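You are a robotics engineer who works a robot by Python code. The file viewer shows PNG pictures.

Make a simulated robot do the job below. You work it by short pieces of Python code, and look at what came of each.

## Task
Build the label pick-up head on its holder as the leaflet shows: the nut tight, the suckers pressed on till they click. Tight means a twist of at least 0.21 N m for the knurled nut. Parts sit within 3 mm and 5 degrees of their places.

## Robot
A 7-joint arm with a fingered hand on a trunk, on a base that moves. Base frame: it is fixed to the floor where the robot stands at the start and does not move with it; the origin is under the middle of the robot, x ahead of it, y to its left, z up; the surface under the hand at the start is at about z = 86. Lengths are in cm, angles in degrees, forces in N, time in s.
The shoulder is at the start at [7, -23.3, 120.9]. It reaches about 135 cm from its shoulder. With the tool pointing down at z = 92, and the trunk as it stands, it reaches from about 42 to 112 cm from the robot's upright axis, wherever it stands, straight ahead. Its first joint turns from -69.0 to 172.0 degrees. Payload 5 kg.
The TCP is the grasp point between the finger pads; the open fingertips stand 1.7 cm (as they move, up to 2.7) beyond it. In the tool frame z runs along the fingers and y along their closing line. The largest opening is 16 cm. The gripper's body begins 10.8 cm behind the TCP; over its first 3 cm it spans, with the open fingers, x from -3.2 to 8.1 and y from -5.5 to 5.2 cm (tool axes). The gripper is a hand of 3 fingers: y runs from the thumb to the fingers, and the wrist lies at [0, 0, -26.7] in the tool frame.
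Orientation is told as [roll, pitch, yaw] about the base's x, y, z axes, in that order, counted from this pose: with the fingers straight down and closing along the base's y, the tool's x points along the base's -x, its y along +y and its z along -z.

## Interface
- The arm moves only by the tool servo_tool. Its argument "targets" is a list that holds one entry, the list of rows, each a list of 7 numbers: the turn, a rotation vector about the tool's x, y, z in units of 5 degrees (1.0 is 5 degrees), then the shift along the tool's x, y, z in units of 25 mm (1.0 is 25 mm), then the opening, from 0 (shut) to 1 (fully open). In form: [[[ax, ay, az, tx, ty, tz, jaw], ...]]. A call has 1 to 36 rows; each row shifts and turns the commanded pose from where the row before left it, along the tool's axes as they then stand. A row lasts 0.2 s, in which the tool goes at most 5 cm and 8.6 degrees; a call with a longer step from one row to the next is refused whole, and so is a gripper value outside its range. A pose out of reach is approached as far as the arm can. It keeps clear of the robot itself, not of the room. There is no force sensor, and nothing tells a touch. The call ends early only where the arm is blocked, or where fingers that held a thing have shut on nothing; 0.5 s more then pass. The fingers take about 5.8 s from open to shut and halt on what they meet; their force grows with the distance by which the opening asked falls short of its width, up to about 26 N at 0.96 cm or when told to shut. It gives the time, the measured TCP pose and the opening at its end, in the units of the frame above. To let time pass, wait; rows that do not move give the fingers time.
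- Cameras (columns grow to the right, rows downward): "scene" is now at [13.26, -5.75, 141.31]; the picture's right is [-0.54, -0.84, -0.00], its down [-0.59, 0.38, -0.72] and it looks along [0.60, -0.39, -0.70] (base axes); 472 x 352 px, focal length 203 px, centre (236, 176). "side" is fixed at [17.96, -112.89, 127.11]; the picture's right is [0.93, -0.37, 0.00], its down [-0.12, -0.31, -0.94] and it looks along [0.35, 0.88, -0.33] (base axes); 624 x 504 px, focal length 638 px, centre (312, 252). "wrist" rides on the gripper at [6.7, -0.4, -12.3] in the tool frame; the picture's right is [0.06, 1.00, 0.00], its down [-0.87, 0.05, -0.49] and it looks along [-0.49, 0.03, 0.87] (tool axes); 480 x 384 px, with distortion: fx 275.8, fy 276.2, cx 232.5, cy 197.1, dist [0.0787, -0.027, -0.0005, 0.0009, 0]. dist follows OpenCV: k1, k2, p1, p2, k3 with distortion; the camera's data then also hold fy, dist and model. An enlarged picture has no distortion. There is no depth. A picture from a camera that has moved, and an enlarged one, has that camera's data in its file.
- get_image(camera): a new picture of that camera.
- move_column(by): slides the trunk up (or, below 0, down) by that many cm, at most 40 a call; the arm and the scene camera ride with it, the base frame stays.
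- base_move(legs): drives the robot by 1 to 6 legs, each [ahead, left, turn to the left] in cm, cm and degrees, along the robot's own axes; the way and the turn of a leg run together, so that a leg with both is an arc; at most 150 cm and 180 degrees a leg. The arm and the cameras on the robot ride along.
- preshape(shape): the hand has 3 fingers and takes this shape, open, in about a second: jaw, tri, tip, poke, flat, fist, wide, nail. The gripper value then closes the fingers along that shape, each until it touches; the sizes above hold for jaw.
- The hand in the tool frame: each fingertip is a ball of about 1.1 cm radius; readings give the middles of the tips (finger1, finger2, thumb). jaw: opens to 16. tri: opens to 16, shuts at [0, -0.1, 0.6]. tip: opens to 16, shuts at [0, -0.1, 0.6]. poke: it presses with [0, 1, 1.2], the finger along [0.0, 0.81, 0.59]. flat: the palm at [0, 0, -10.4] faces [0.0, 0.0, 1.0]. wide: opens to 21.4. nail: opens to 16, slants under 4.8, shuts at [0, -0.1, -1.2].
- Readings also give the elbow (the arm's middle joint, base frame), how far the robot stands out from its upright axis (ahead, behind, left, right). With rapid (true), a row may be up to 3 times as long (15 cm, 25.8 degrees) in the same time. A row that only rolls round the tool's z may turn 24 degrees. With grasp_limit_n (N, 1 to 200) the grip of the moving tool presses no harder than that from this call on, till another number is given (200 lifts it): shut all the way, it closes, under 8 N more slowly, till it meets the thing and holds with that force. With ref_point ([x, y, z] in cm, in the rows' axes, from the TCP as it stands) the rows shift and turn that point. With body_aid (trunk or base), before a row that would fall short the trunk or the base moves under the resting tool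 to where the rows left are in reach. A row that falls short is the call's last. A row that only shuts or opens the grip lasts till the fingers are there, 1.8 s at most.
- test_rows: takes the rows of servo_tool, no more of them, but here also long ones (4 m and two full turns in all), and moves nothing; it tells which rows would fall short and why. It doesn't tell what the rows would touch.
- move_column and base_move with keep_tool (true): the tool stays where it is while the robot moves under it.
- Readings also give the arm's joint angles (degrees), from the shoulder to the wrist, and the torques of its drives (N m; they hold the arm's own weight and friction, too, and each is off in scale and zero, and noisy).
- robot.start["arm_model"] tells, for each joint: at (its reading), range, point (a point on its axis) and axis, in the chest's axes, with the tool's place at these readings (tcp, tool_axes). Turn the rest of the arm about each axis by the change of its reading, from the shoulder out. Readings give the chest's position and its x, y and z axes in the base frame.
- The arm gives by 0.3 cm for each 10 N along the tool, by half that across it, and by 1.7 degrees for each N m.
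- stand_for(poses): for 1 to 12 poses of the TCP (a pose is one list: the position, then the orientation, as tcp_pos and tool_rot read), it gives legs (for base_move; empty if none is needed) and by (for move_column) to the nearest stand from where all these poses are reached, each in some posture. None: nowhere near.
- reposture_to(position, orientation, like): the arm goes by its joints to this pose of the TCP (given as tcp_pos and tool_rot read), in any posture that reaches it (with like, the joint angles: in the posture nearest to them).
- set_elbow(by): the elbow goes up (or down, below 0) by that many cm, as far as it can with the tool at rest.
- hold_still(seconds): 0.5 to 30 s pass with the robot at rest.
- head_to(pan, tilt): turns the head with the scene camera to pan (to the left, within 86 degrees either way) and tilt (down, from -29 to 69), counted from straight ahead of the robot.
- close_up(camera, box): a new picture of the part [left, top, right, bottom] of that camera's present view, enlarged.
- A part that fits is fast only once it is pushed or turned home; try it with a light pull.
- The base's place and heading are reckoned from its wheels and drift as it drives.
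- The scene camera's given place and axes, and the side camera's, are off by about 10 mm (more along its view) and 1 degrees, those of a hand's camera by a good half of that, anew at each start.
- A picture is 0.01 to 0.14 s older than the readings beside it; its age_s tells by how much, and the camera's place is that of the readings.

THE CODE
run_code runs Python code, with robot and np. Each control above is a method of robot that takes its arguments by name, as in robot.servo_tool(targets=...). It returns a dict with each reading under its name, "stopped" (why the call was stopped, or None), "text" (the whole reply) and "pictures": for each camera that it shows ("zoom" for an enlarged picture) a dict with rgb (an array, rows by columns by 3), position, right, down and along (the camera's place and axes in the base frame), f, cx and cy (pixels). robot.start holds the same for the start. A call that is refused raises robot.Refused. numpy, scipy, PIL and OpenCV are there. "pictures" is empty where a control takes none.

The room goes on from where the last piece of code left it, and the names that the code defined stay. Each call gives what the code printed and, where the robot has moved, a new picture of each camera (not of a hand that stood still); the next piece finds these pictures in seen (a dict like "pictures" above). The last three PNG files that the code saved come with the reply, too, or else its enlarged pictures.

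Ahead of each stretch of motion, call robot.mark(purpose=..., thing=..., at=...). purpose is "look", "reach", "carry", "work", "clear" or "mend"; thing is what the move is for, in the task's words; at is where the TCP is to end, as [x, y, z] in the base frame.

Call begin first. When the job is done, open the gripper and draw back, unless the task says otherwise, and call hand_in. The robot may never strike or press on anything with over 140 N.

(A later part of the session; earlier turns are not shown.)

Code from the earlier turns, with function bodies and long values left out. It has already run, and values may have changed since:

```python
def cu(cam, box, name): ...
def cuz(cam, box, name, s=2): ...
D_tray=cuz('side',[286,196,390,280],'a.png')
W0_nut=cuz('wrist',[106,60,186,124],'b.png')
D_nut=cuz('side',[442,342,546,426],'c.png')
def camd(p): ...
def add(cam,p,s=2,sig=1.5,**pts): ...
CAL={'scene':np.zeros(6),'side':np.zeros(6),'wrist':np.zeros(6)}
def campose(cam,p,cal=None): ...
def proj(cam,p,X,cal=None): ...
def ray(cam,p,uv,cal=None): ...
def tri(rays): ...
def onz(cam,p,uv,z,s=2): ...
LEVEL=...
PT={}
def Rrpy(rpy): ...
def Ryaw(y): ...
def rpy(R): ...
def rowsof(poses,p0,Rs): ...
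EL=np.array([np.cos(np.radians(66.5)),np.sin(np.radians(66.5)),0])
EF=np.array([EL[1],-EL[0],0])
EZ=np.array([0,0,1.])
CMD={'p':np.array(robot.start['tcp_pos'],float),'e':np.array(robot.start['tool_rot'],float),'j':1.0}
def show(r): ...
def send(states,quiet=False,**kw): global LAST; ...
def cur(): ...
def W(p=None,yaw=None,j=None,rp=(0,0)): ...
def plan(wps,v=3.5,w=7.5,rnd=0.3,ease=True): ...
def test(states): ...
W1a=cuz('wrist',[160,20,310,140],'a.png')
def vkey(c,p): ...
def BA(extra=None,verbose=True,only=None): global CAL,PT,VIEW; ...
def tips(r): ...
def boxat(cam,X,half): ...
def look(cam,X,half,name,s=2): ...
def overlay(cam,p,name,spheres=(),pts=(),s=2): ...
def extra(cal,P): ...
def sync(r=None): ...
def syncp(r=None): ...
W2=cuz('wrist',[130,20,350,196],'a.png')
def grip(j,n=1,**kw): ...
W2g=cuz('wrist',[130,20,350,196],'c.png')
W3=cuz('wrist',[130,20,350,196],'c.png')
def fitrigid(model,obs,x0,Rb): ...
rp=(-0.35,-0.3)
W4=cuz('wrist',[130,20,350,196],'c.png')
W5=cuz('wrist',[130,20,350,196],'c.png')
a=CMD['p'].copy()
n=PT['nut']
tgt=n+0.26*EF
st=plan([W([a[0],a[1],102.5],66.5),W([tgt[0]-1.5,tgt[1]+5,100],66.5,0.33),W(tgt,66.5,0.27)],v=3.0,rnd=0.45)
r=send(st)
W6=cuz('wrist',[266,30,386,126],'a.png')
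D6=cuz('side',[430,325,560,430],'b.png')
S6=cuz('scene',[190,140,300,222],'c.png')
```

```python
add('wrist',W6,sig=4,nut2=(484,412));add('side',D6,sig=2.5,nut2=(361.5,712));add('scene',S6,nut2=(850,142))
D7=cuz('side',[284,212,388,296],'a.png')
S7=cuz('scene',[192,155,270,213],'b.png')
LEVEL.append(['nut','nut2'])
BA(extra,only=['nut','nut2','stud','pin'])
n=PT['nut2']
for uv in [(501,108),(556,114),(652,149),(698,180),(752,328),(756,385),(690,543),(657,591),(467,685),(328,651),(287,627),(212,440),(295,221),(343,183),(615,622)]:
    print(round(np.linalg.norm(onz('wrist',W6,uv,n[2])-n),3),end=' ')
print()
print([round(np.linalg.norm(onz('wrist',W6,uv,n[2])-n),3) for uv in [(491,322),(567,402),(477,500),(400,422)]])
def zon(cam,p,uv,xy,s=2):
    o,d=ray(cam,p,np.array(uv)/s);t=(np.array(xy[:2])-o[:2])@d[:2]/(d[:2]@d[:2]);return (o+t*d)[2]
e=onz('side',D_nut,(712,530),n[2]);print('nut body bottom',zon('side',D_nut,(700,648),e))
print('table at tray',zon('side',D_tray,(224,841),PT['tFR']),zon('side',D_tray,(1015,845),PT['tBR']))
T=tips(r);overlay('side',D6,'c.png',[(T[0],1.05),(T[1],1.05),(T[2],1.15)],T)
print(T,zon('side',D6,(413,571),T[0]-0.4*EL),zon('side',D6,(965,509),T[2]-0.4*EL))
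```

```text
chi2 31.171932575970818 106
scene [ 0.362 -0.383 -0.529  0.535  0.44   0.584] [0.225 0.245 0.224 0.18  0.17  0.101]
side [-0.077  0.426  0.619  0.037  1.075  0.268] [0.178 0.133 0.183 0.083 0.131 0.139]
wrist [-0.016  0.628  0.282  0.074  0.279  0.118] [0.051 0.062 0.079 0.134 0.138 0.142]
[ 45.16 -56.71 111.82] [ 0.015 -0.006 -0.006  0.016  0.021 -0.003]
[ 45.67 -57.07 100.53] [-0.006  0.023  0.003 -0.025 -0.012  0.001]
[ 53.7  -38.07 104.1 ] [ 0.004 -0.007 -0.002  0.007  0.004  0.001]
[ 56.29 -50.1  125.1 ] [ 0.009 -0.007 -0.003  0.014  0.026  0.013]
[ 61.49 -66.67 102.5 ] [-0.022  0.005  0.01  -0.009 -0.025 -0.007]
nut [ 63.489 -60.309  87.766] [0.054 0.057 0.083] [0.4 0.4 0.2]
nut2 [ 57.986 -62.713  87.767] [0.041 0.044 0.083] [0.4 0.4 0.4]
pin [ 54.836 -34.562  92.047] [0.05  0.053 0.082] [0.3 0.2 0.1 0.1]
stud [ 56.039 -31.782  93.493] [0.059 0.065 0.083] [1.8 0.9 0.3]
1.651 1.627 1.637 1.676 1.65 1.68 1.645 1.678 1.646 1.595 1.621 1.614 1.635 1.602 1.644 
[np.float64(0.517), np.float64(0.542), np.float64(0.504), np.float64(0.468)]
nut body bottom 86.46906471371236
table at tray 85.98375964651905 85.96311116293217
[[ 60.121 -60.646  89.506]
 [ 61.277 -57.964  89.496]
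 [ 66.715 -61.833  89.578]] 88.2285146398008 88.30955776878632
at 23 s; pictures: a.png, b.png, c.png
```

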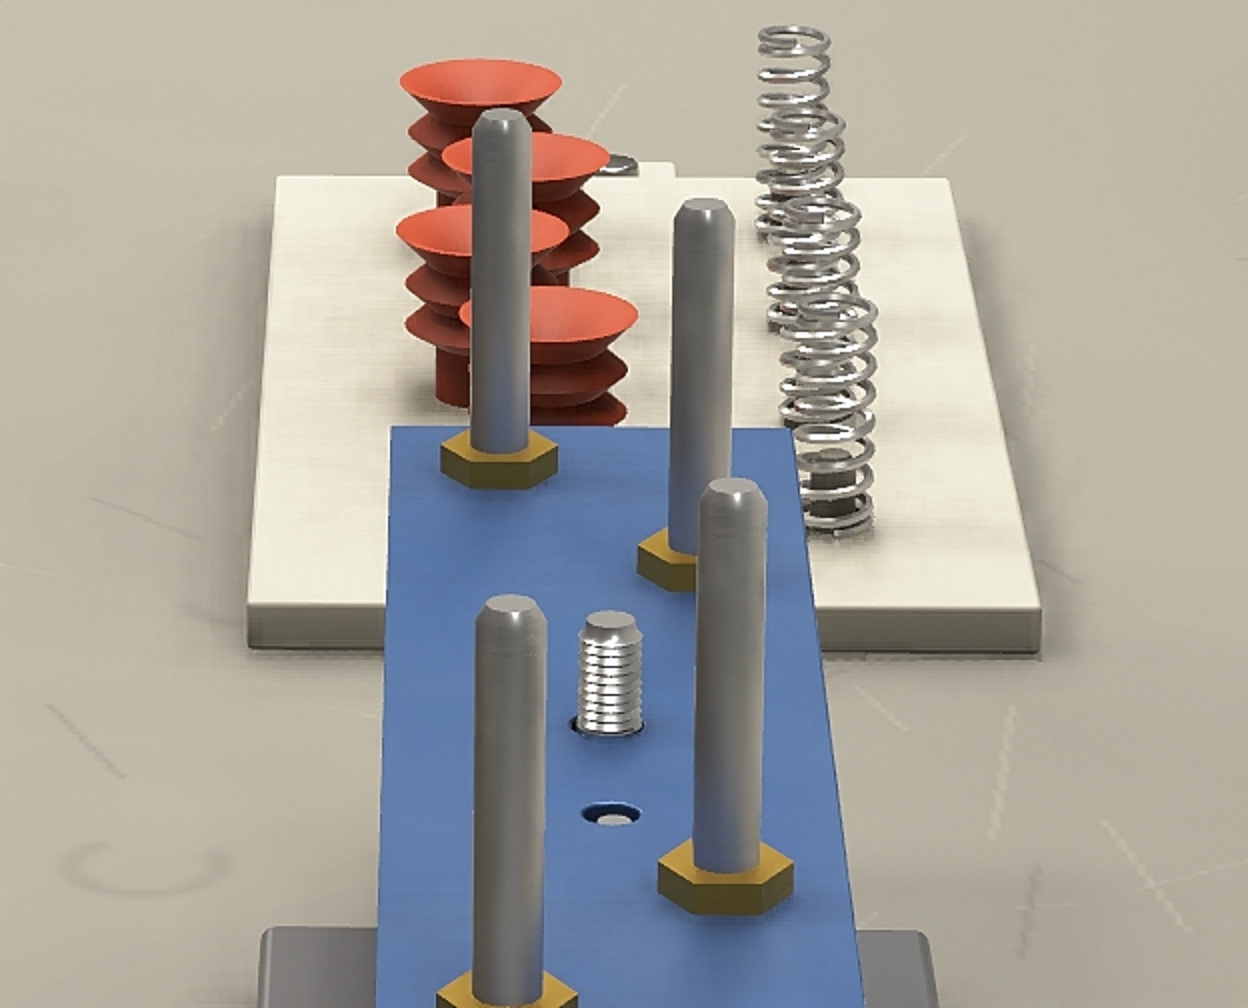

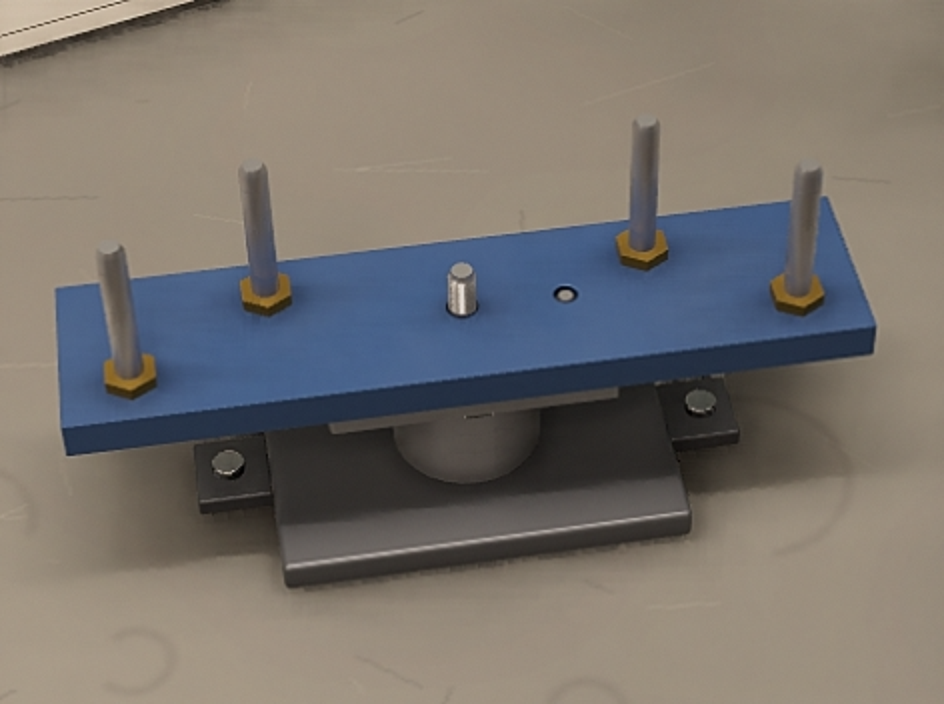

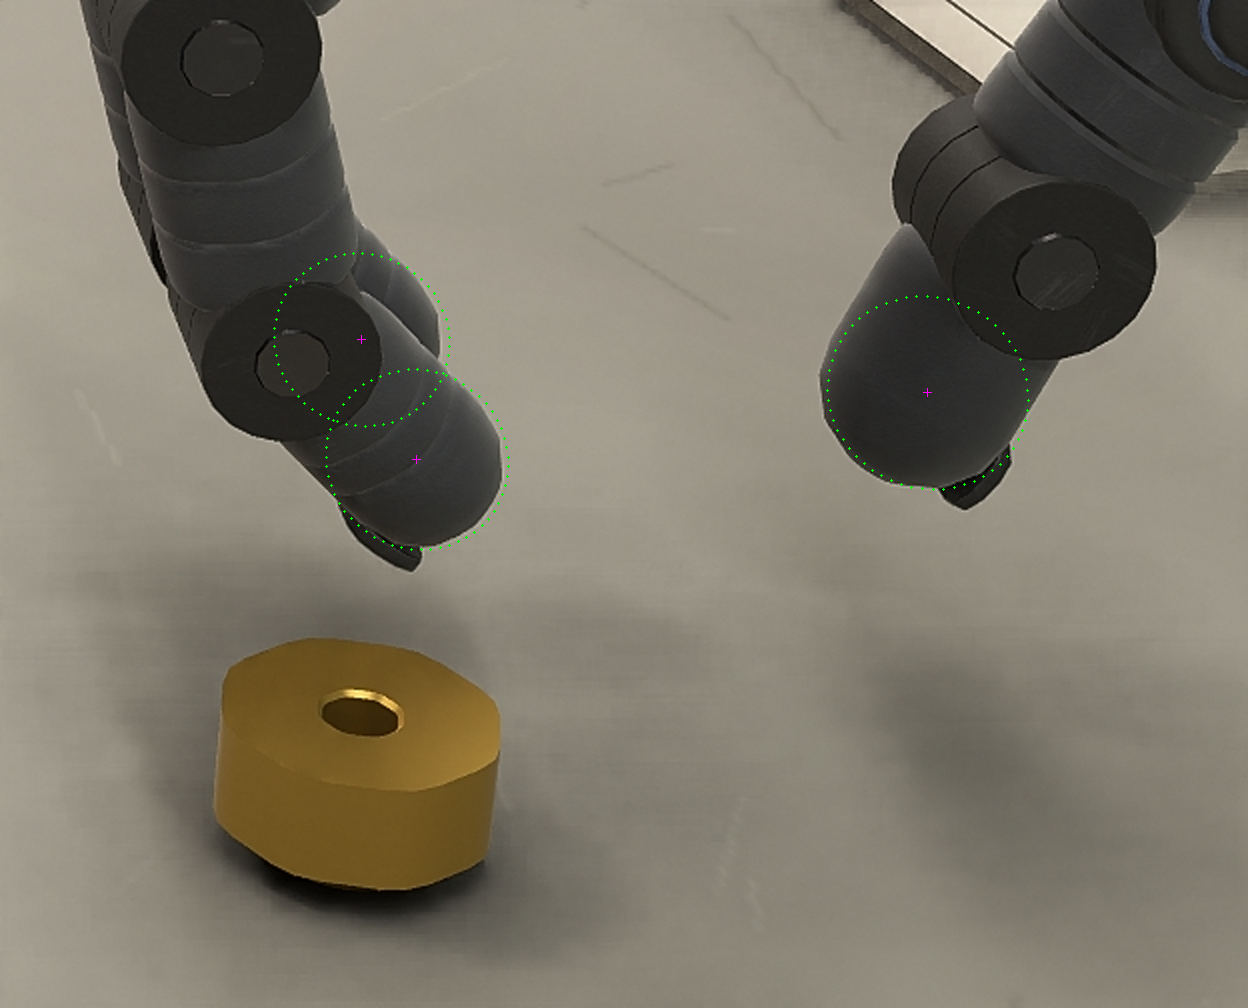

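```python
add('side',D7,Q1=(502,115),Q2=(704,204.5),Q3=(733,485),Q4=(511,603));add('scene',S7,Q1=(110.5,247),Q2=(253,166),Q3=(646,121),Q4=(808,165),stud=(461.5,270),scL=(228,462),scR=(700,401))
LEVEL.append(['Q1','Q2','Q3','Q4'])
BA(extra,only=['nut2','stud','Q1','Q2','Q3','Q4'])
syncp();a=CMD['p'].copy()
g=PT['nut2']+0.24*EF;g[2]=88.05
robot.mark(purpose='mend',thing='knurled nut',at=list(map(float,g)))
r=send(plan([W([(a[0]+g[0])/2,(a[1]+g[1])/2,91.0]),W([g[0],g[1],90.6]),W(g)],v=1.1))
D8=cuz('side',[405,345,535,450],'b.png')
```

```text
chi2 33.78795969025028 120
scene [ 0.356 -0.322 -0.499  0.58   0.449  0.586] [0.22  0.219 0.209 0.159 0.165 0.098]
side [-0.075  0.393  0.593  0.018  1.075  0.287] [0.176 0.113 0.178 0.068 0.131 0.131]
wrist [-0.016  0.623  0.279  0.068  0.274  0.12 ] [0.051 0.061 0.079 0.133 0.136 0.141]
[ 45.16 -56.71 111.82] [ 0.015 -0.006 -0.006  0.018  0.022 -0.003]
[ 45.67 -57.07 100.53] [-0.006  0.023  0.003 -0.025 -0.012  0.001]
[ 53.7  -38.07 104.1 ] [ 0.005 -0.007 -0.002  0.006  0.004  0.001]
[ 56.29 -50.1  125.1 ] [ 0.008 -0.007 -0.004  0.013  0.024  0.014]
[ 61.49 -66.67 102.5 ] [-0.023  0.005  0.01  -0.008 -0.025 -0.008]
Q1 [ 58.664 -22.612  97.231] [0.083 0.087 0.077] [0.1 0.1]
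Q2 [ 59.416 -27.309  97.23 ] [0.074 0.079 0.076] [0.1 0.1]
Q3 [ 54.982 -37.339  97.231] [0.052 0.062 0.076] [0.  0.1]
Q4 [ 50.994 -39.943  97.231] [0.047 0.058 0.076] [0.1 0.3]
nut2 [ 57.986 -62.719  87.766] [0.041 0.043 0.082] [0.4 0.4 0.4]
stud [ 56.037 -31.802  93.508] [0.059 0.062 0.079] [2.2 0.5 0.3 1.2]
  stopped None
  t 25.6
  tcp_pos [58.35, -62.83, 88.09]
  tool_rot [0.2, 0.2, 66.5]
  finger_gap 4.36
  fingertips [[1.51, 3.21, 0.6], [-1.41, 3.22, 0.6], [-0.03, -3.31, 0.5]]
  joint angles [-24.2, 115.1, 7.6, 112.5, -64.3, 13.8, -33.8]
  joint torques [22.9, 56.18, 20.8, -6.73, 0.04, -0.13, -0.03]
  chest position [0.3, -0.6, 120.81]
  cmd [ 58.207 -62.814  88.05 ] [ 0.   0.  66.5] 0.27
at 26 s; pictures: scene, wrist, side, b.png
```

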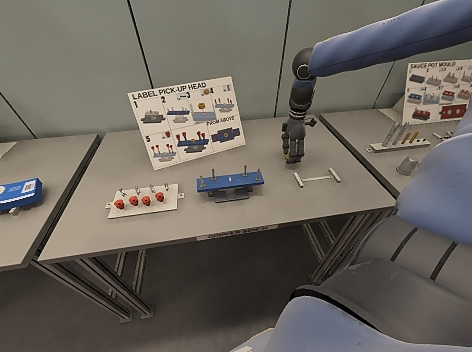

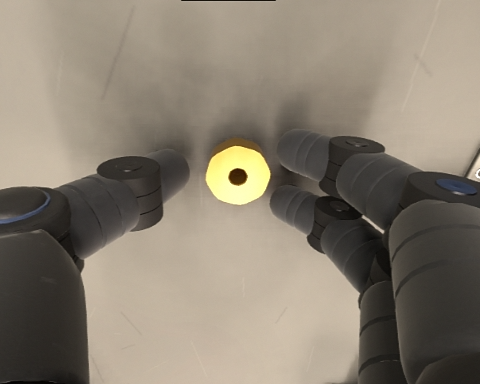

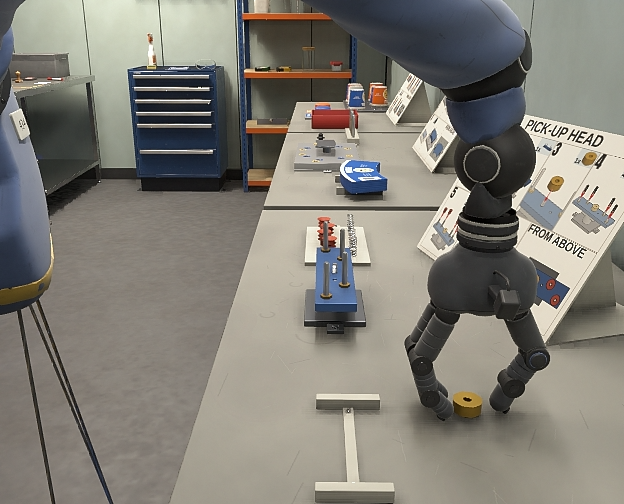

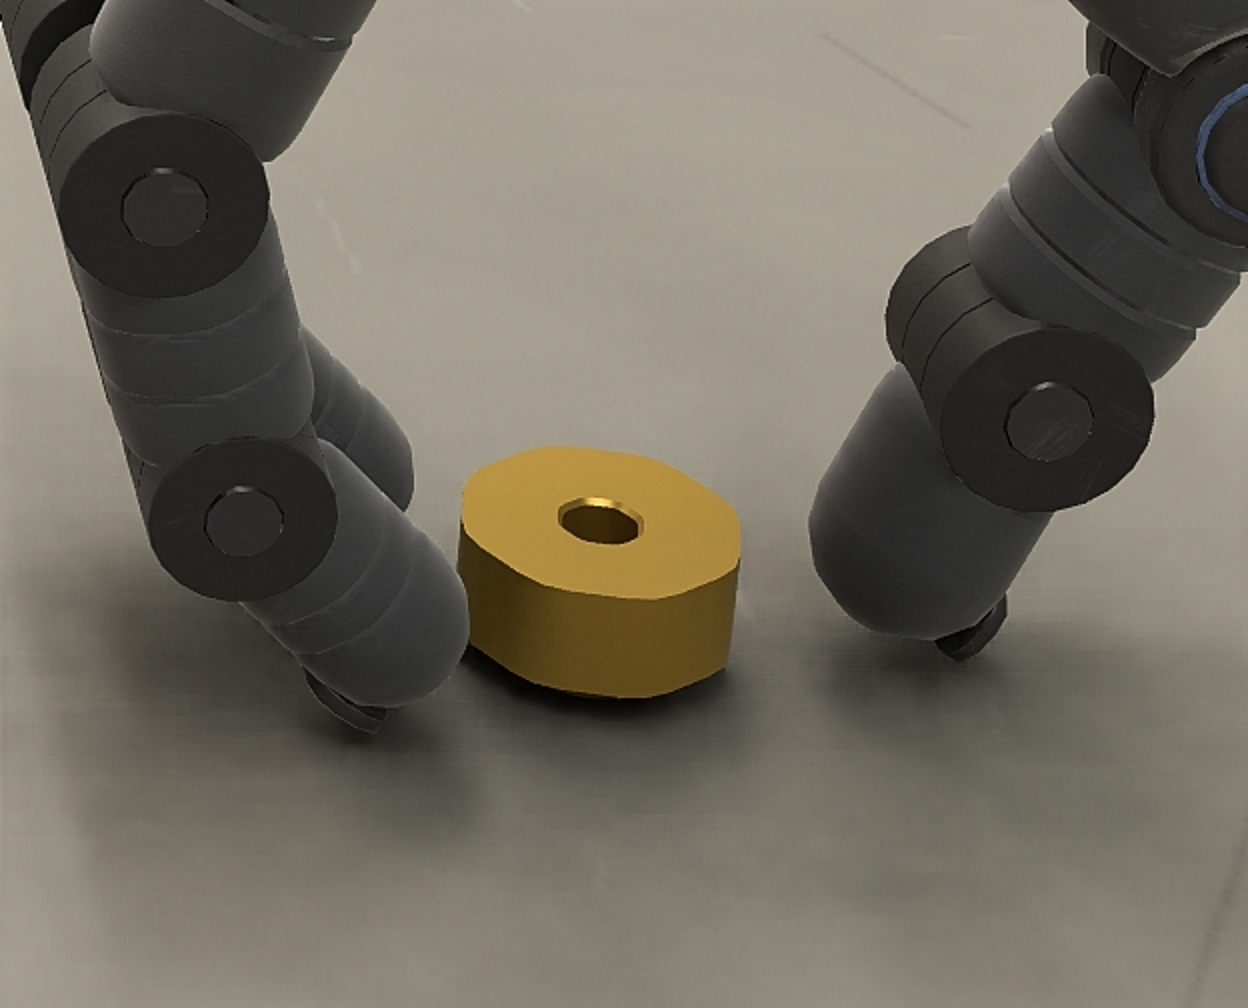

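```python
W8=cuz('wrist',[178,125,298,221],'a.png')
robot.mark(purpose='reach',thing='knurled nut',at=list(map(float,g)))
r=send([W(CMD['p']-0.06*EF-0.06*EZ,j=0.24),W(CMD['p']-0.06*EF-0.06*EZ,j=0.11)],grasp_limit_n=10)
D9=cuz('side',[395,325,555,454],'b.png')
W9=cuz('wrist',[178,125,298,221],'c.png')
```

```text
stopped None
  t 27.5
  tcp_pos [58.4, -62.92, 88.03]
  tool_rot [0.2, 0.2, 66.5]
  finger_gap 2.41
  fingertips [[1.47, 2.29, 0.64], [-1.47, 2.19, 0.57], [-0.03, -2.16, 0.37]]
  joint angles [-24.3, 115.1, 7.6, 112.5, -64.2, 13.7, -33.8]
  joint torques [23.27, 56.11, 21.13, -6.95, -0.07, -0.19, -0.02]
  chest position [0.3, -0.6, 120.81]
  cmd [ 58.152 -62.79   87.99 ] [ 0.   0.  66.5] 0.11
at 28 s; pictures: scene, wrist, side, a.png, b.png, c.png
```

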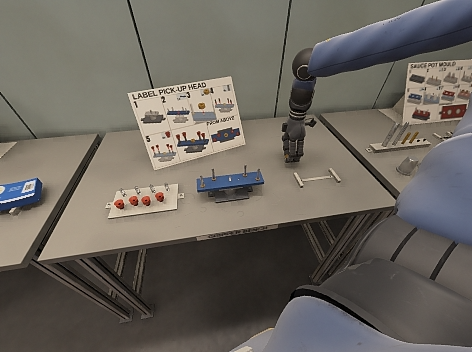

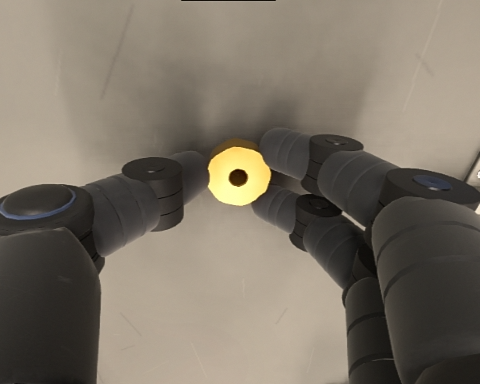

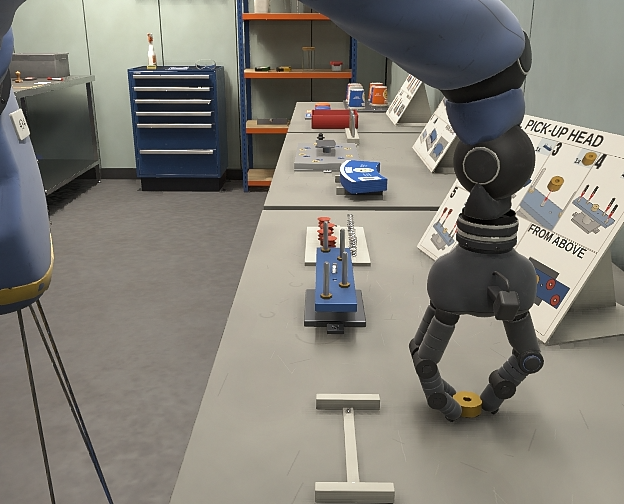

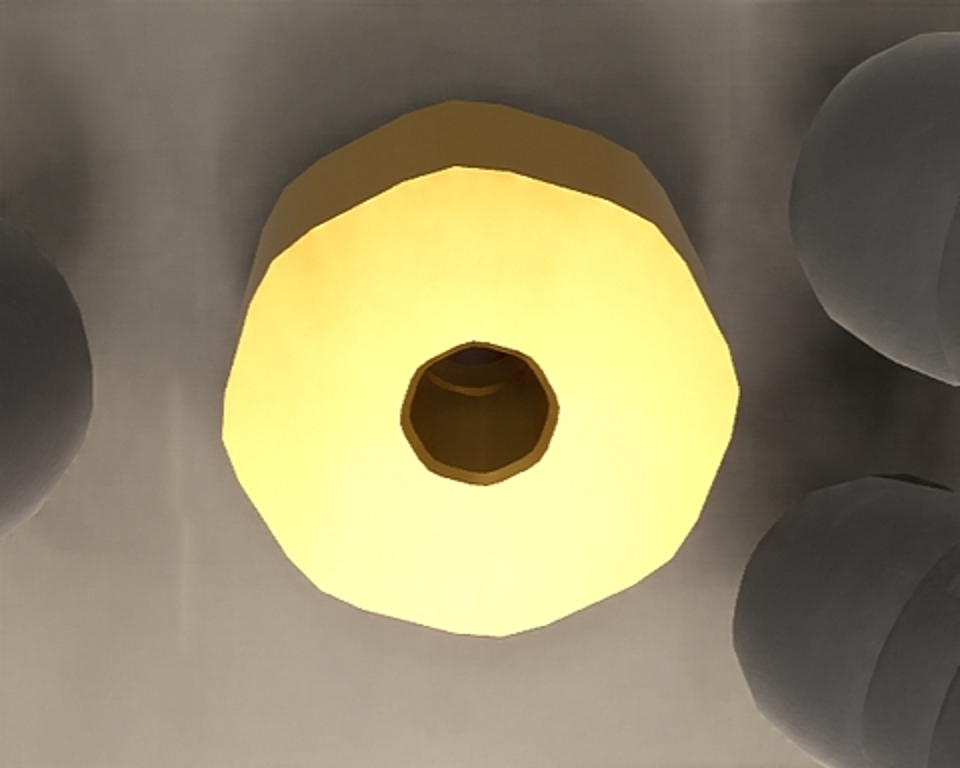

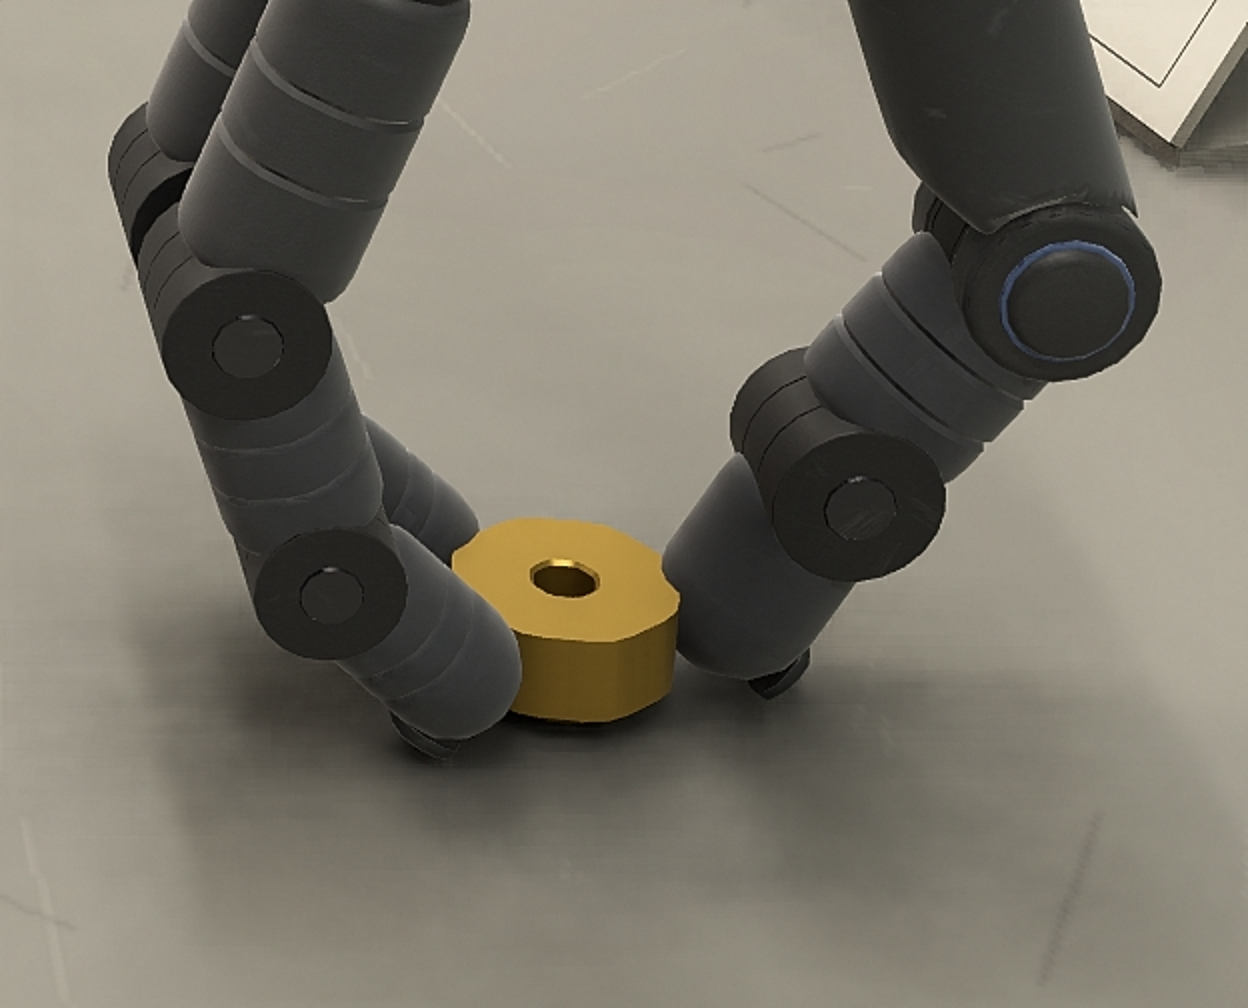

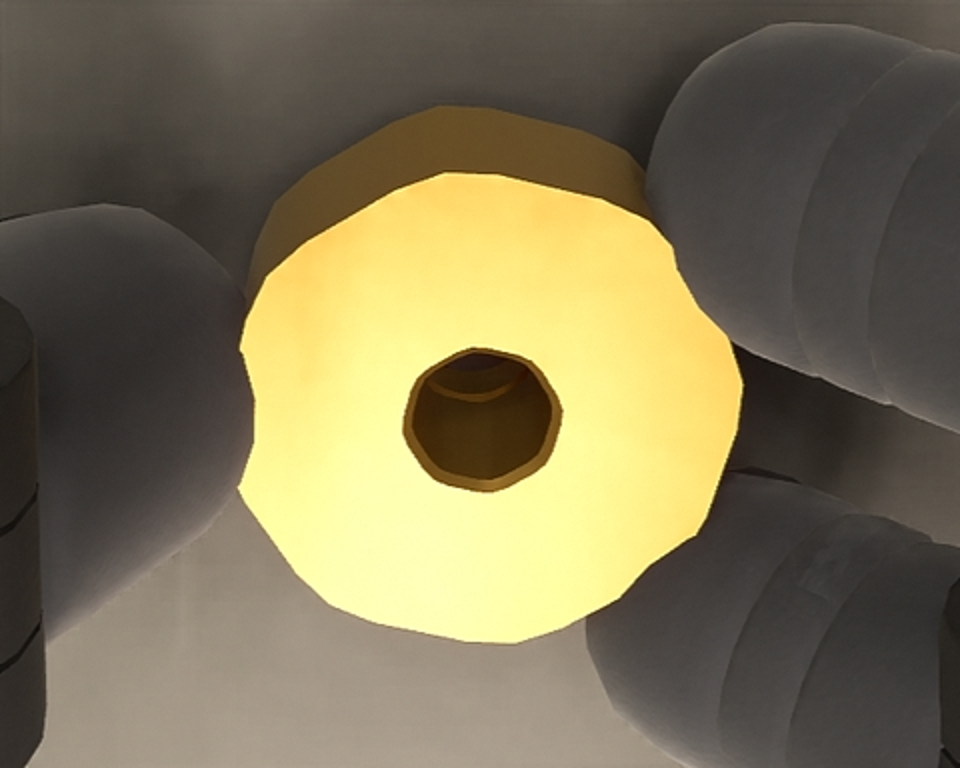

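```python
def totool(r,X): return (np.array(X)-np.array(r['tcp_pos']))@Rrpy(r['tool_rot'])
def ontool(r,cam,p,uv,ax,val,s=2):
    o,d=ray(cam,p,np.array(uv)/s);o=totool(r,o);d=d@Rrpy(r['tool_rot']);return o+d*(val-o[ax])/d[ax]
J={}
for nm,uv,x in (('fDIP',(331,596),2.65),('fPIP',(247,346),2.8),('tDIP',(859,509),1.35),('tPIP',(1068,302),1.9)):
    J[nm]=ontool(r,'side',D9,uv,0,x);print(nm,J[nm])
X,e=tri([ray('side',D9,np.array((565,578))/2),ray('wrist',W9,np.array((483,420))/2)]);NT=totool(r,X);print(X,e,NT)
print(totool(r,onz('wrist',W9,(483,421),87.766)))
def segd(a,b,c,d):
    t=np.linspace(0,1,25)[:,None];A=a+(b-a)*t;B=c+(d-c)*t
    return np.min(np.linalg.norm(A[:,None]-B[None],axis=2))
def handcaps(dy=0):
    caps=[]
    for sx in (1.5,-1.5):
        tip=np.array([sx,2.25+dy,.6]);d=np.array([sx,J['fDIP'][1]+.9*dy,J['fDIP'][2]]);p=np.array([sx,J['fPIP'][1]+.6*dy,J['fPIP'][2]])
        caps+=[(tip,d,1.05),(d,p,1.2),(d-[.6,0,0],d+[.6,0,0],1.2),(p-[.6,0,0],p+[.6,0,0],1.35)]
    tip=np.array([0,-2.2-dy,.45]);d=np.array([0,J['tDIP'][1]-.9*dy,J['tDIP'][2]]);p=np.array([0,J['tPIP'][1]-.6*dy,J['tPIP'][2]])
    caps+=[(tip,d,1.25),(d,p,1.35),(d-[.7,0,0],d+[.7,0,0],1.35),(p-[.8,0,0],p+[.8,0,0],1.6)]
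    return caps
def clear(yaw,z,dy):
    R=Ryaw(yaw);c=np.array([*PT['stud'][:2],z])-R@np.array([NT[0],NT[1],0])
    return min(segd(c+R@a,c+R@b,PT[q],PT[q]-[0,0,5])-rad-.4 for a,b,rad in handcaps(dy) for q in('Q2','Q3'))
for y in range(-80,81,10): print(y,[round(clear(66.5+y,z,dy),2) for z in (95.3,94.1) for dy in (0,.6)])
```

```text
fDIP [ 2.65   4.366 -1.117]
fPIP [ 2.8    5.784 -5.04 ]
tDIP [ 1.35  -3.113 -1.76 ]
tPIP [ 1.9   -5.406 -5.312]
[ 57.912 -62.752  87.846] [0.022830536201869055, 0.02283053620185764] [0.039 0.514 0.186]
[-0.017  0.54   0.266]
-80 [np.float64(-0.42), np.float64(-0.83), np.float64(-0.78), np.float64(-1.15)]
-70 [np.float64(-0.33), np.float64(-0.6), np.float64(-0.57), np.float64(-0.83)]
-60 [np.float64(0.14), np.float64(-0.17), np.float64(0.11), np.float64(-0.16)]
-50 [np.float64(0.62), np.float64(0.35), np.float64(0.62), np.float64(0.35)]
-40 [np.float64(1.14), np.float64(1.02), np.float64(1.14), np.float64(1.02)]
-30 [np.float64(1.74), np.float64(1.75), np.float64(1.74), np.float64(1.75)]
-20 [np.float64(2.37), np.float64(2.48), np.float64(2.37), np.float64(2.48)]
-10 [np.float64(3.02), np.float64(3.21), np.float64(3.02), np.float64(3.21)]
0 [np.float64(3.52), np.float64(3.78), np.float64(3.52), np.float64(3.78)]
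10 [np.float64(2.88), np.float64(3.07), np.float64(2.88), np.float64(3.07)]
20 [np.float64(2.24), np.float64(2.34), np.float64(2.24), np.float64(2.34)]
30 [np.float64(1.6), np.float64(1.61), np.float64(1.6), np.float64(1.61)]
40 [np.float64(1.01), np.float64(0.88), np.float64(1.01), np.float64(0.88)]
50 [np.float64(0.51), np.float64(0.22), np.float64(0.51), np.float64(0.22)]
60 [np.float64(0.19), np.float64(-0.25), np.float64(-0.02), np.float64(-0.25)]
70 [np.float64(-0.27), np.float64(-0.55), np.float64(-0.66), np.float64(-0.96)]
80 [np.float64(-0.38), np.float64(-0.78), np.float64(-0.75), np.float64(-1.09)]
at 28 s; pictures: none, as the robot has not moved
```

```python
NT=np.array([0.0,0.53,0.25])
syncp();a=CMD['p'].copy()
ST=PT['stud'].copy()
def nutpose(yaw,z,c=None):
    c=ST if c is None else c
    p=np.array([c[0],c[1],0])-Ryaw(yaw)@np.array([NT[0],NT[1],0]);p[2]=z;return p
tgt=nutpose(112.5,96.4)
robot.mark(purpose='carry',thing='knurled nut',at=list(map(float,tgt)))
st=plan([W([a[0],a[1],92]),W([a[0]+.5,a[1]+8,102],80),W([tgt[0],tgt[1],102],112.5),W(tgt,112.5)],v=2.4,rnd=.45)
r=send(st)
```

```text
stopped None
  t 32.2
  tcp_pos [56.43, -31.55, 96.29]
  tool_rot [0.1, 0.0, 112.8]
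  finger_gap 2.28
  fingertips [[1.48, 2.2, 0.57], [-1.47, 2.19, 0.57], [0.03, -2.26, 0.5]]
  joint angles [-35.2, 134.7, 33.7, 132.8, -58.0, 18.1, -38.4]
  joint torques [28.91, 28.48, 17.04, -8.41, 0.06, -0.07, -0.12]
  chest position [0.39, -0.56, 120.91]
  cmd [ 56.527 -31.599  96.4  ] [  0.    0.  112.5] 0.11
at 32 s; pictures: scene, wrist, side
```

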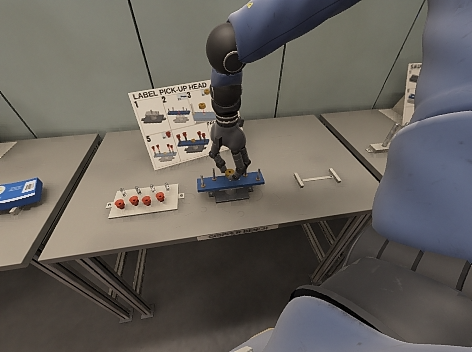

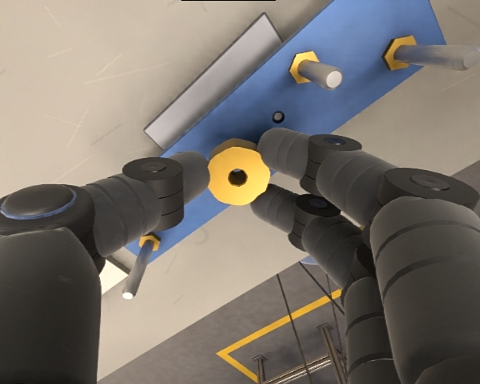

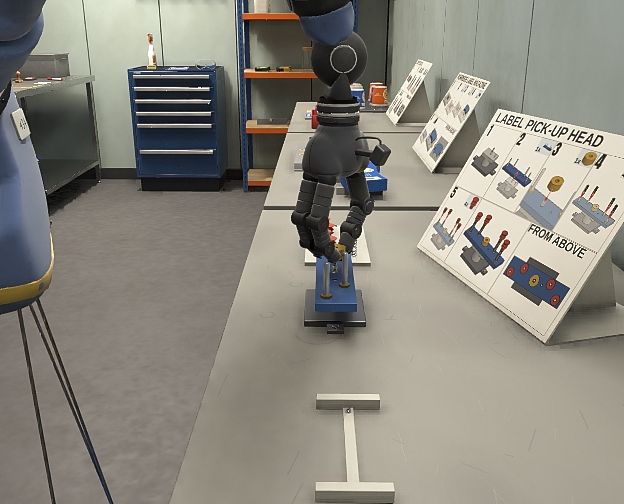

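```python
W10=cuz('wrist',[170,55,370,215],'a.png')
D10=cuz('side',[284,212,388,296],'b.png')
S10=cuz('scene',[192,148,270,206],'c.png')
W10b=robot.close_up(camera='wrist',box=[90,240,190,320])['pictures']['zoom']
for n in ('pin','Q3','stud'): print(n,2*proj('wrist',W10,PT[n]))
print(2*proj('wrist',W10b,PT['Q1']))
```

```text
pin [523.081 294.043]
Q3 [786.894 126.255]
stud [335.317 488.587]
[367.557 539.249]
at 32 s; pictures: a.png, b.png, c.png
```

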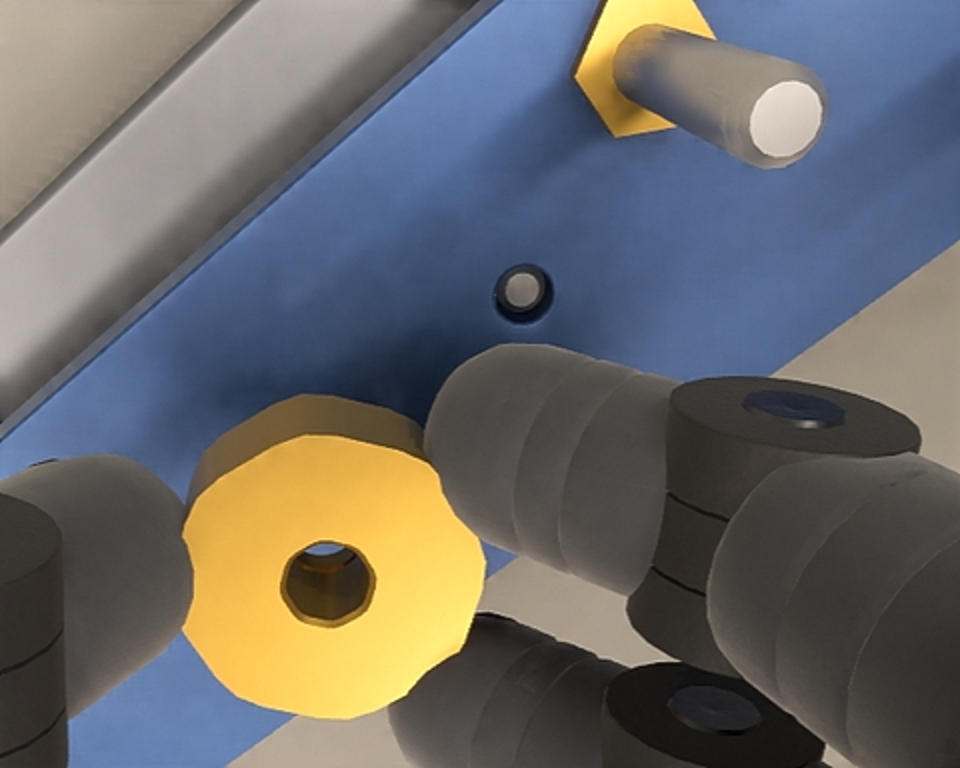

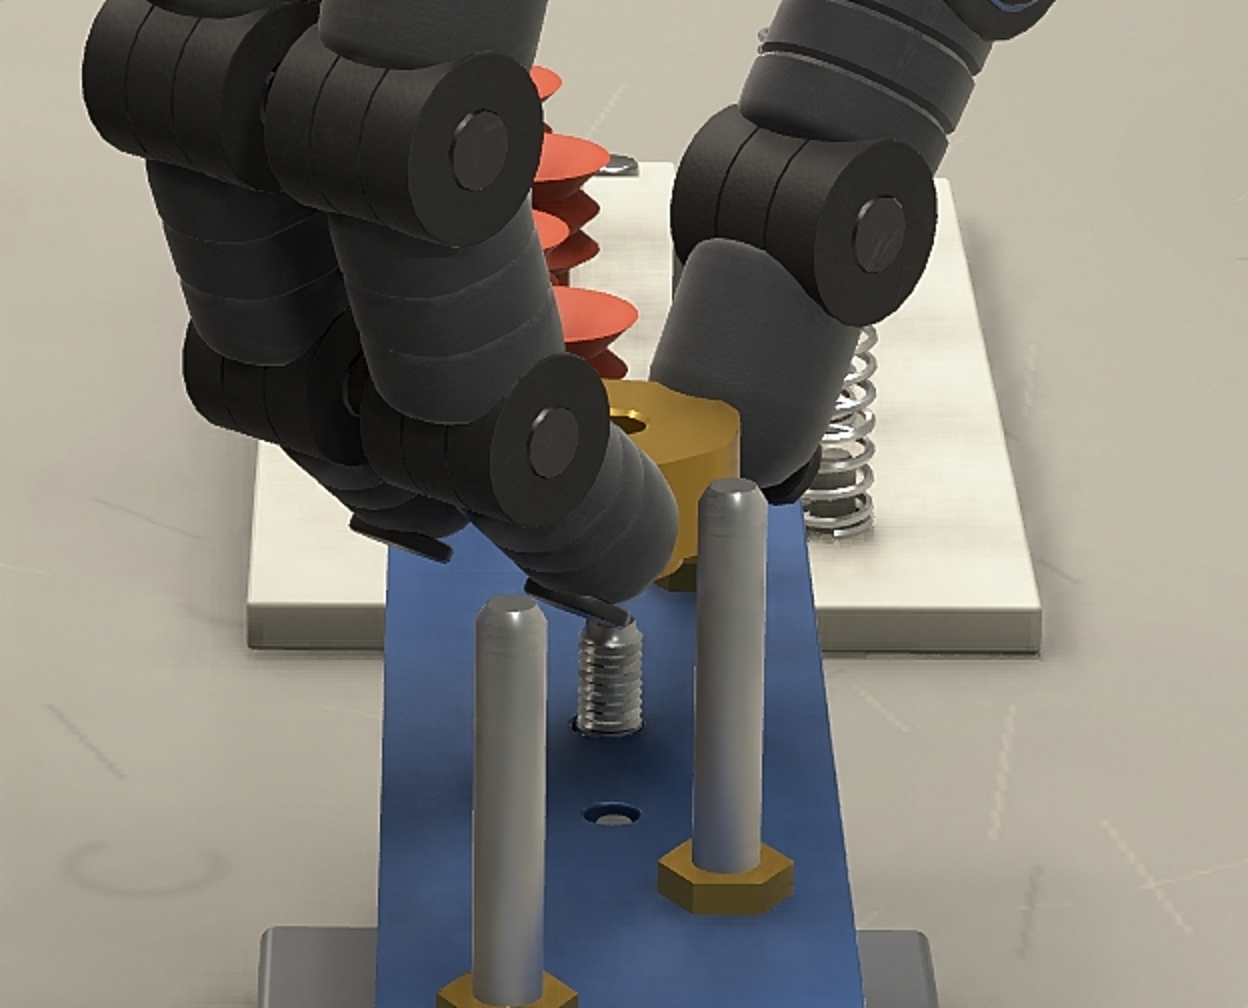

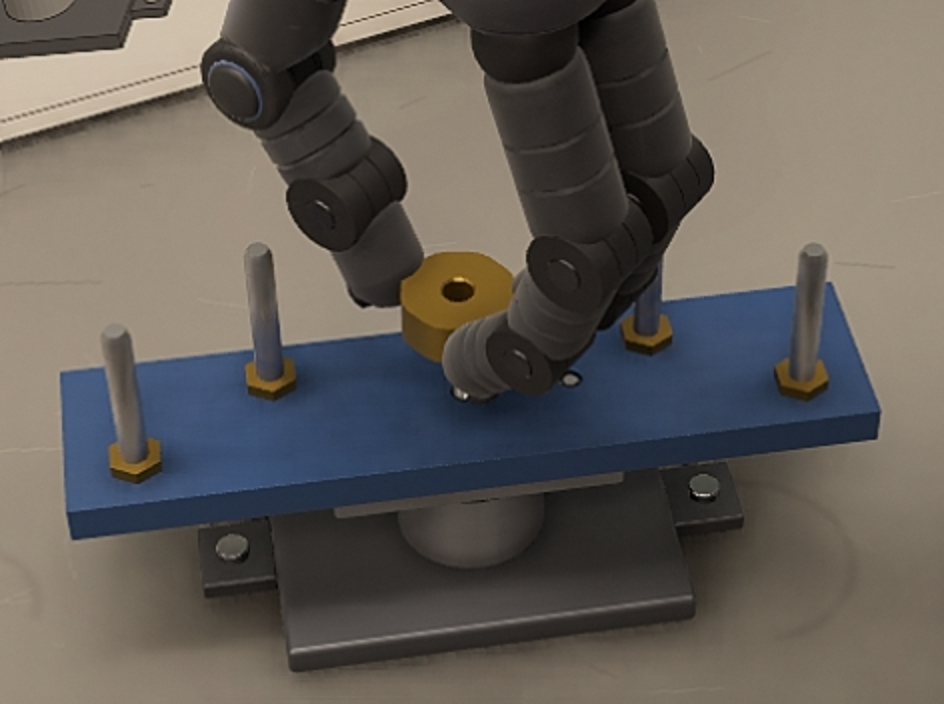

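```python
add('wrist',W10,sig=2,pin=(522,290),Q3=(786,119))
add('scene',S10,Q1=(115.5,330),Q2=(258,249),Q4=(812.5,250),scL=(232,546),scR=(704,486))
add('wrist',W10,sig=2.5,nut3=(328,584));add('scene',S10,nut3=(458,290));add('side',D10,sig=3,nut3=(608.5,422))
BA(extra,only=['nut3','stud','pin','Q1','Q2','Q3','Q4'])
ST=(PT['stud']+(PT['scL']+PT['scR'])/2+PT['pin']+3*EL)/3;ST[2]=PT['stud'][2]
d=ST-PT['nut3'];print(ST,d@EL,d@EF,d[2],totool(r,PT['nut3']))
W11=cuz('wrist',[178,125,298,221],'c.png')
```

```text
chi2 37.87631130161581 137
scene [ 0.309 -0.309 -0.454  0.602  0.49   0.618] [0.193 0.201 0.196 0.149 0.15  0.09 ]
side [-0.114  0.362  0.584 -0.001  1.117  0.339] [0.166 0.107 0.173 0.062 0.12  0.12 ]
wrist [-0.015  0.625  0.278  0.064  0.237  0.146] [0.048 0.059 0.076 0.125 0.126 0.135]
[ 45.16 -56.71 111.82] [ 0.019 -0.01  -0.006  0.024  0.027 -0.001]
[ 45.67 -57.07 100.53] [-0.004  0.02   0.003 -0.022 -0.011  0.002]
[ 53.7  -38.07 104.1 ] [-0.006 -0.012 -0.003  0.01  -0.005 -0.002]
[ 56.29 -50.1  125.1 ] [ 0.007 -0.007 -0.002  0.01   0.017  0.021]
[ 59.39 -37.49 108.51] [ 0.008  0.019  0.003 -0.019  0.009 -0.003]
[ 61.49 -66.67 102.5 ] [-0.024 -0.003  0.007 -0.    -0.025 -0.01 ]
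Q1 [ 58.702 -22.634  97.232] [0.071 0.072 0.075] [0.1 0.3 0.6]
Q2 [ 59.45  -27.333  97.231] [0.063 0.064 0.074] [0.2 0.4 0.7]
Q3 [ 55.002 -37.359  97.232] [0.041 0.04  0.073] [0.2 0.3 0.1]
Q4 [ 51.017 -39.948  97.231] [0.039 0.045 0.073] [0.1 0.1 0.2]
nut3 [ 56.12  -31.665  96.061] [0.051 0.054 0.08 ] [0.5 0.3 0.9]
pin [ 54.855 -34.577  92.045] [0.042 0.042 0.078] [0.3 0.1 0.1 0.2 0.1]
stud [ 56.061 -31.818  93.506] [0.05  0.053 0.078] [2.3 0.6 0.3 1.1]
[ 56.056 -31.823  93.506] -0.17042305055464185 0.00415547729386656 -2.5550770810986165 [-0.014  0.33   0.23 ]
at 32 s; pictures: c.png
```

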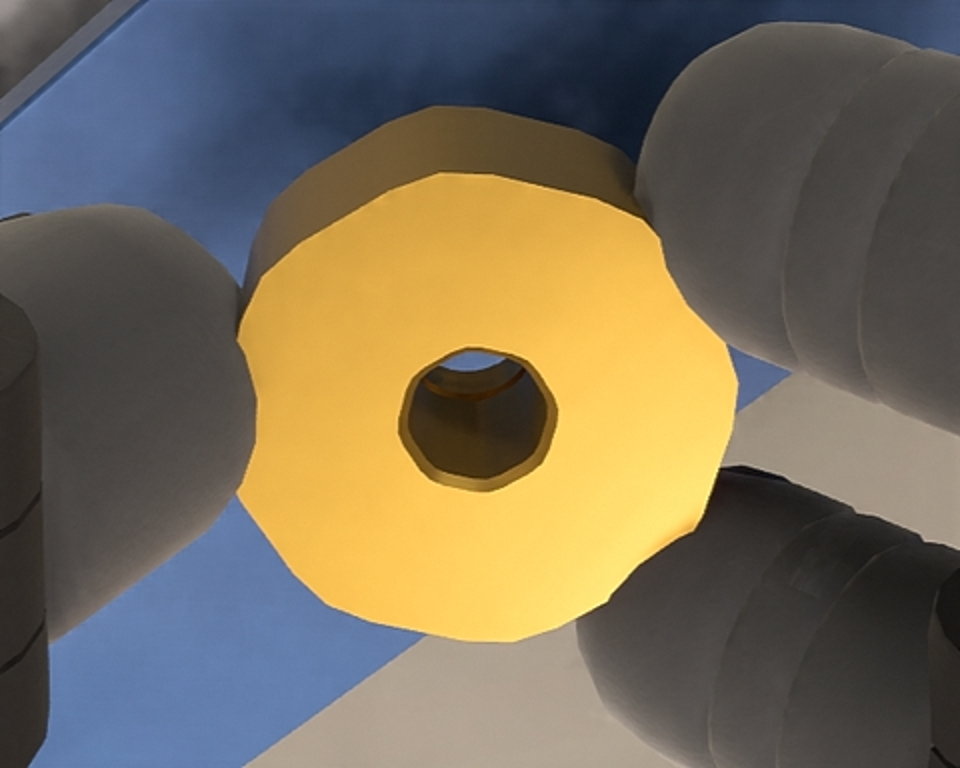

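```python
q=robot.get_image(camera='wrist');print(q['text']);print({k:v for k,v in q['pictures']['wrist'].items() if k!='rgb'})
for nm,p,pos,rot in (('W0',W0_nut,[62.86,-49.66,112.68],[.1,0,0]),('W1',W1a,[42.85,-63.07,99.61],[0,-.2,-113.4]),('W2',W2,[43.27,-63.39,88.34],[0,-.2,-113.3]),('W2g',W2g,[43.33,-63.55,88.15],[-.1,-.2,-113.3]),('W3',W3,[55.98,-31.81,95.59],[.2,-.2,66.5]),('W4',W4,[56.14,-31.82,93.7],[-.3,-.1,66.6]),('W5',W5,[55.97,-31.77,91.77],[-.3,-.2,66.6]),('W6',W6,[63.67,-60.54,90.09],[.2,.2,66.5]),('W8',W8,[58.35,-62.83,88.09],[.2,.2,66.5]),('W9',W9,[58.4,-62.92,88.03],[.2,.2,66.5]),('W10',W10,r['tcp_pos'],r['tool_rot'])):
    R=Rrpy(rot);print(nm,(p['position']-np.array(pos))@R,p['right']@R,p['along']@R,p['position'])
```

```text
taken
{'position': array([ 59.39, -37.49, 108.51]), 'right': array([-0.896, -0.444,  0.002]), 'down': array([-0.386,  0.78 ,  0.493]), 'along': array([-0.22 ,  0.441, -0.87 ]), 'f': 275.8, 'cx': 232.5, 'cy': 197.1, 'fy': 276.2, 'dist': array([ 0.079, -0.027, -0.001,  0.001,  0.   ]), 'model': 'radial', 'age_s': 0.035}
W0 [  6.57   -0.418 -12.421] [0.062 0.998 0.   ] [-0.49   0.03   0.871] [ 56.29 -50.1  125.1 ]
W1 [  6.712  -0.406 -12.234] [0.064 0.998 0.002] [-0.492  0.03   0.87 ] [ 45.16 -56.71 111.82]
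W2 [  6.711  -0.296 -12.214] [0.063 0.998 0.001] [-0.49   0.03   0.871] [ 45.67 -57.07 100.53]
W2g [  6.777  -0.443 -12.243] [ 0.064  0.998 -0.   ] [-0.488  0.031  0.872] [ 45.64 -57.12 100.37]
W3 [  6.595  -0.39  -12.215] [ 0.062  0.998 -0.001] [-0.492  0.031  0.87 ] [ 53.73 -38.07 107.78]
W4 [  6.533  -0.328 -12.19 ] [ 0.06   0.998 -0.002] [-0.489  0.032  0.872] [ 53.78 -37.94 105.88]
W5 [  6.64   -0.483 -12.351] [ 0.061  0.998 -0.002] [-0.491  0.032  0.87 ] [ 53.7  -38.07 104.1 ]
W6 [  6.534  -0.402 -12.389] [0.064 0.998 0.002] [-0.492  0.03   0.87 ] [ 61.49 -66.67 102.5 ]
W8 [  6.63   -0.532 -12.249] [0.064 0.998 0.001] [-0.492  0.031  0.87 ] [ 56.25 -69.1  100.36]
W9 [  6.662  -0.207 -12.298] [0.065 0.998 0.003] [-0.493  0.03   0.869] [ 55.99 -69.09 100.35]
W10 [  6.623  -0.406 -12.221] [ 0.062  0.998 -0.   ] [-0.492  0.031  0.87 ] [ 59.39 -37.49 108.51]
at 32 s; pictures: none, as the robot has not moved
```

```python
CT=np.array([6.635,-0.392,-12.275])
ri=np.array([0.0625,0.998,0.0002]);al=np.array([-0.491,0.0305,0.8707]);ri/=np.linalg.norm(ri);al-=ri*(al@ri);al/=np.linalg.norm(al)
RCT=np.array([ri,np.cross(al,ri),al]).T
Z0={c:np.zeros(6) for c in CAL}
def tp(p=None):
    p=p or robot.get_image(camera='wrist')['pictures']['wrist']
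    o,Rc=campose('wrist',p,Z0);R=Rc@RCT.T
    return {'tcp_pos':o-R@CT,'tool_rot':rpy(R)}
def syncp(): CMD['p']=tp()['tcp_pos']
t=tp();print(t);NT=totool(t,PT['nut3']);print(NT)
syncp()
z=CMD['p'][2]
robot.mark(purpose='carry',thing='knurled nut',at=list(map(float,nutpose(112.5,z-1.2))))
r=send(plan([W(nutpose(112.5,z-0.45)),W(nutpose(112.5,z-1.2))],v=0.3))
t=tp();print(t)
W12=cuz('wrist',[178,125,298,221],'c.png')
D12=cuz('side',[284,212,388,296],'b.png')
```

```text
{'tcp_pos': array([ 56.431, -31.523,  96.243]), 'tool_rot': array([  0.119,  -0.059, 112.783])}
[0.011 0.341 0.183]
  stopped None
  t 33.7
  tcp_pos [56.28, -31.67, 95.18]
  tool_rot [0.1, 0.0, 112.8]
  finger_gap 2.28
  fingertips [[1.48, 2.2, 0.57], [-1.47, 2.19, 0.57], [0.03, -2.26, 0.5]]
  joint angles [-36.1, 134.6, 33.1, 132.9, -57.5, 16.9, -38.6]
  joint torques [29.07, 28.05, 17.37, -8.12, 0.07, -0.14, -0.02]
  chest position [0.38, -0.56, 120.91]
  cmd [ 56.367 -31.682  95.043] [  0.    0.  112.5] 0.11
{'tcp_pos': array([ 56.357, -31.717,  95.239]), 'tool_rot': array([  0.146,  -0.026, 112.7  ])}
at 34 s; pictures: scene, wrist, side, c.png, b.png
```

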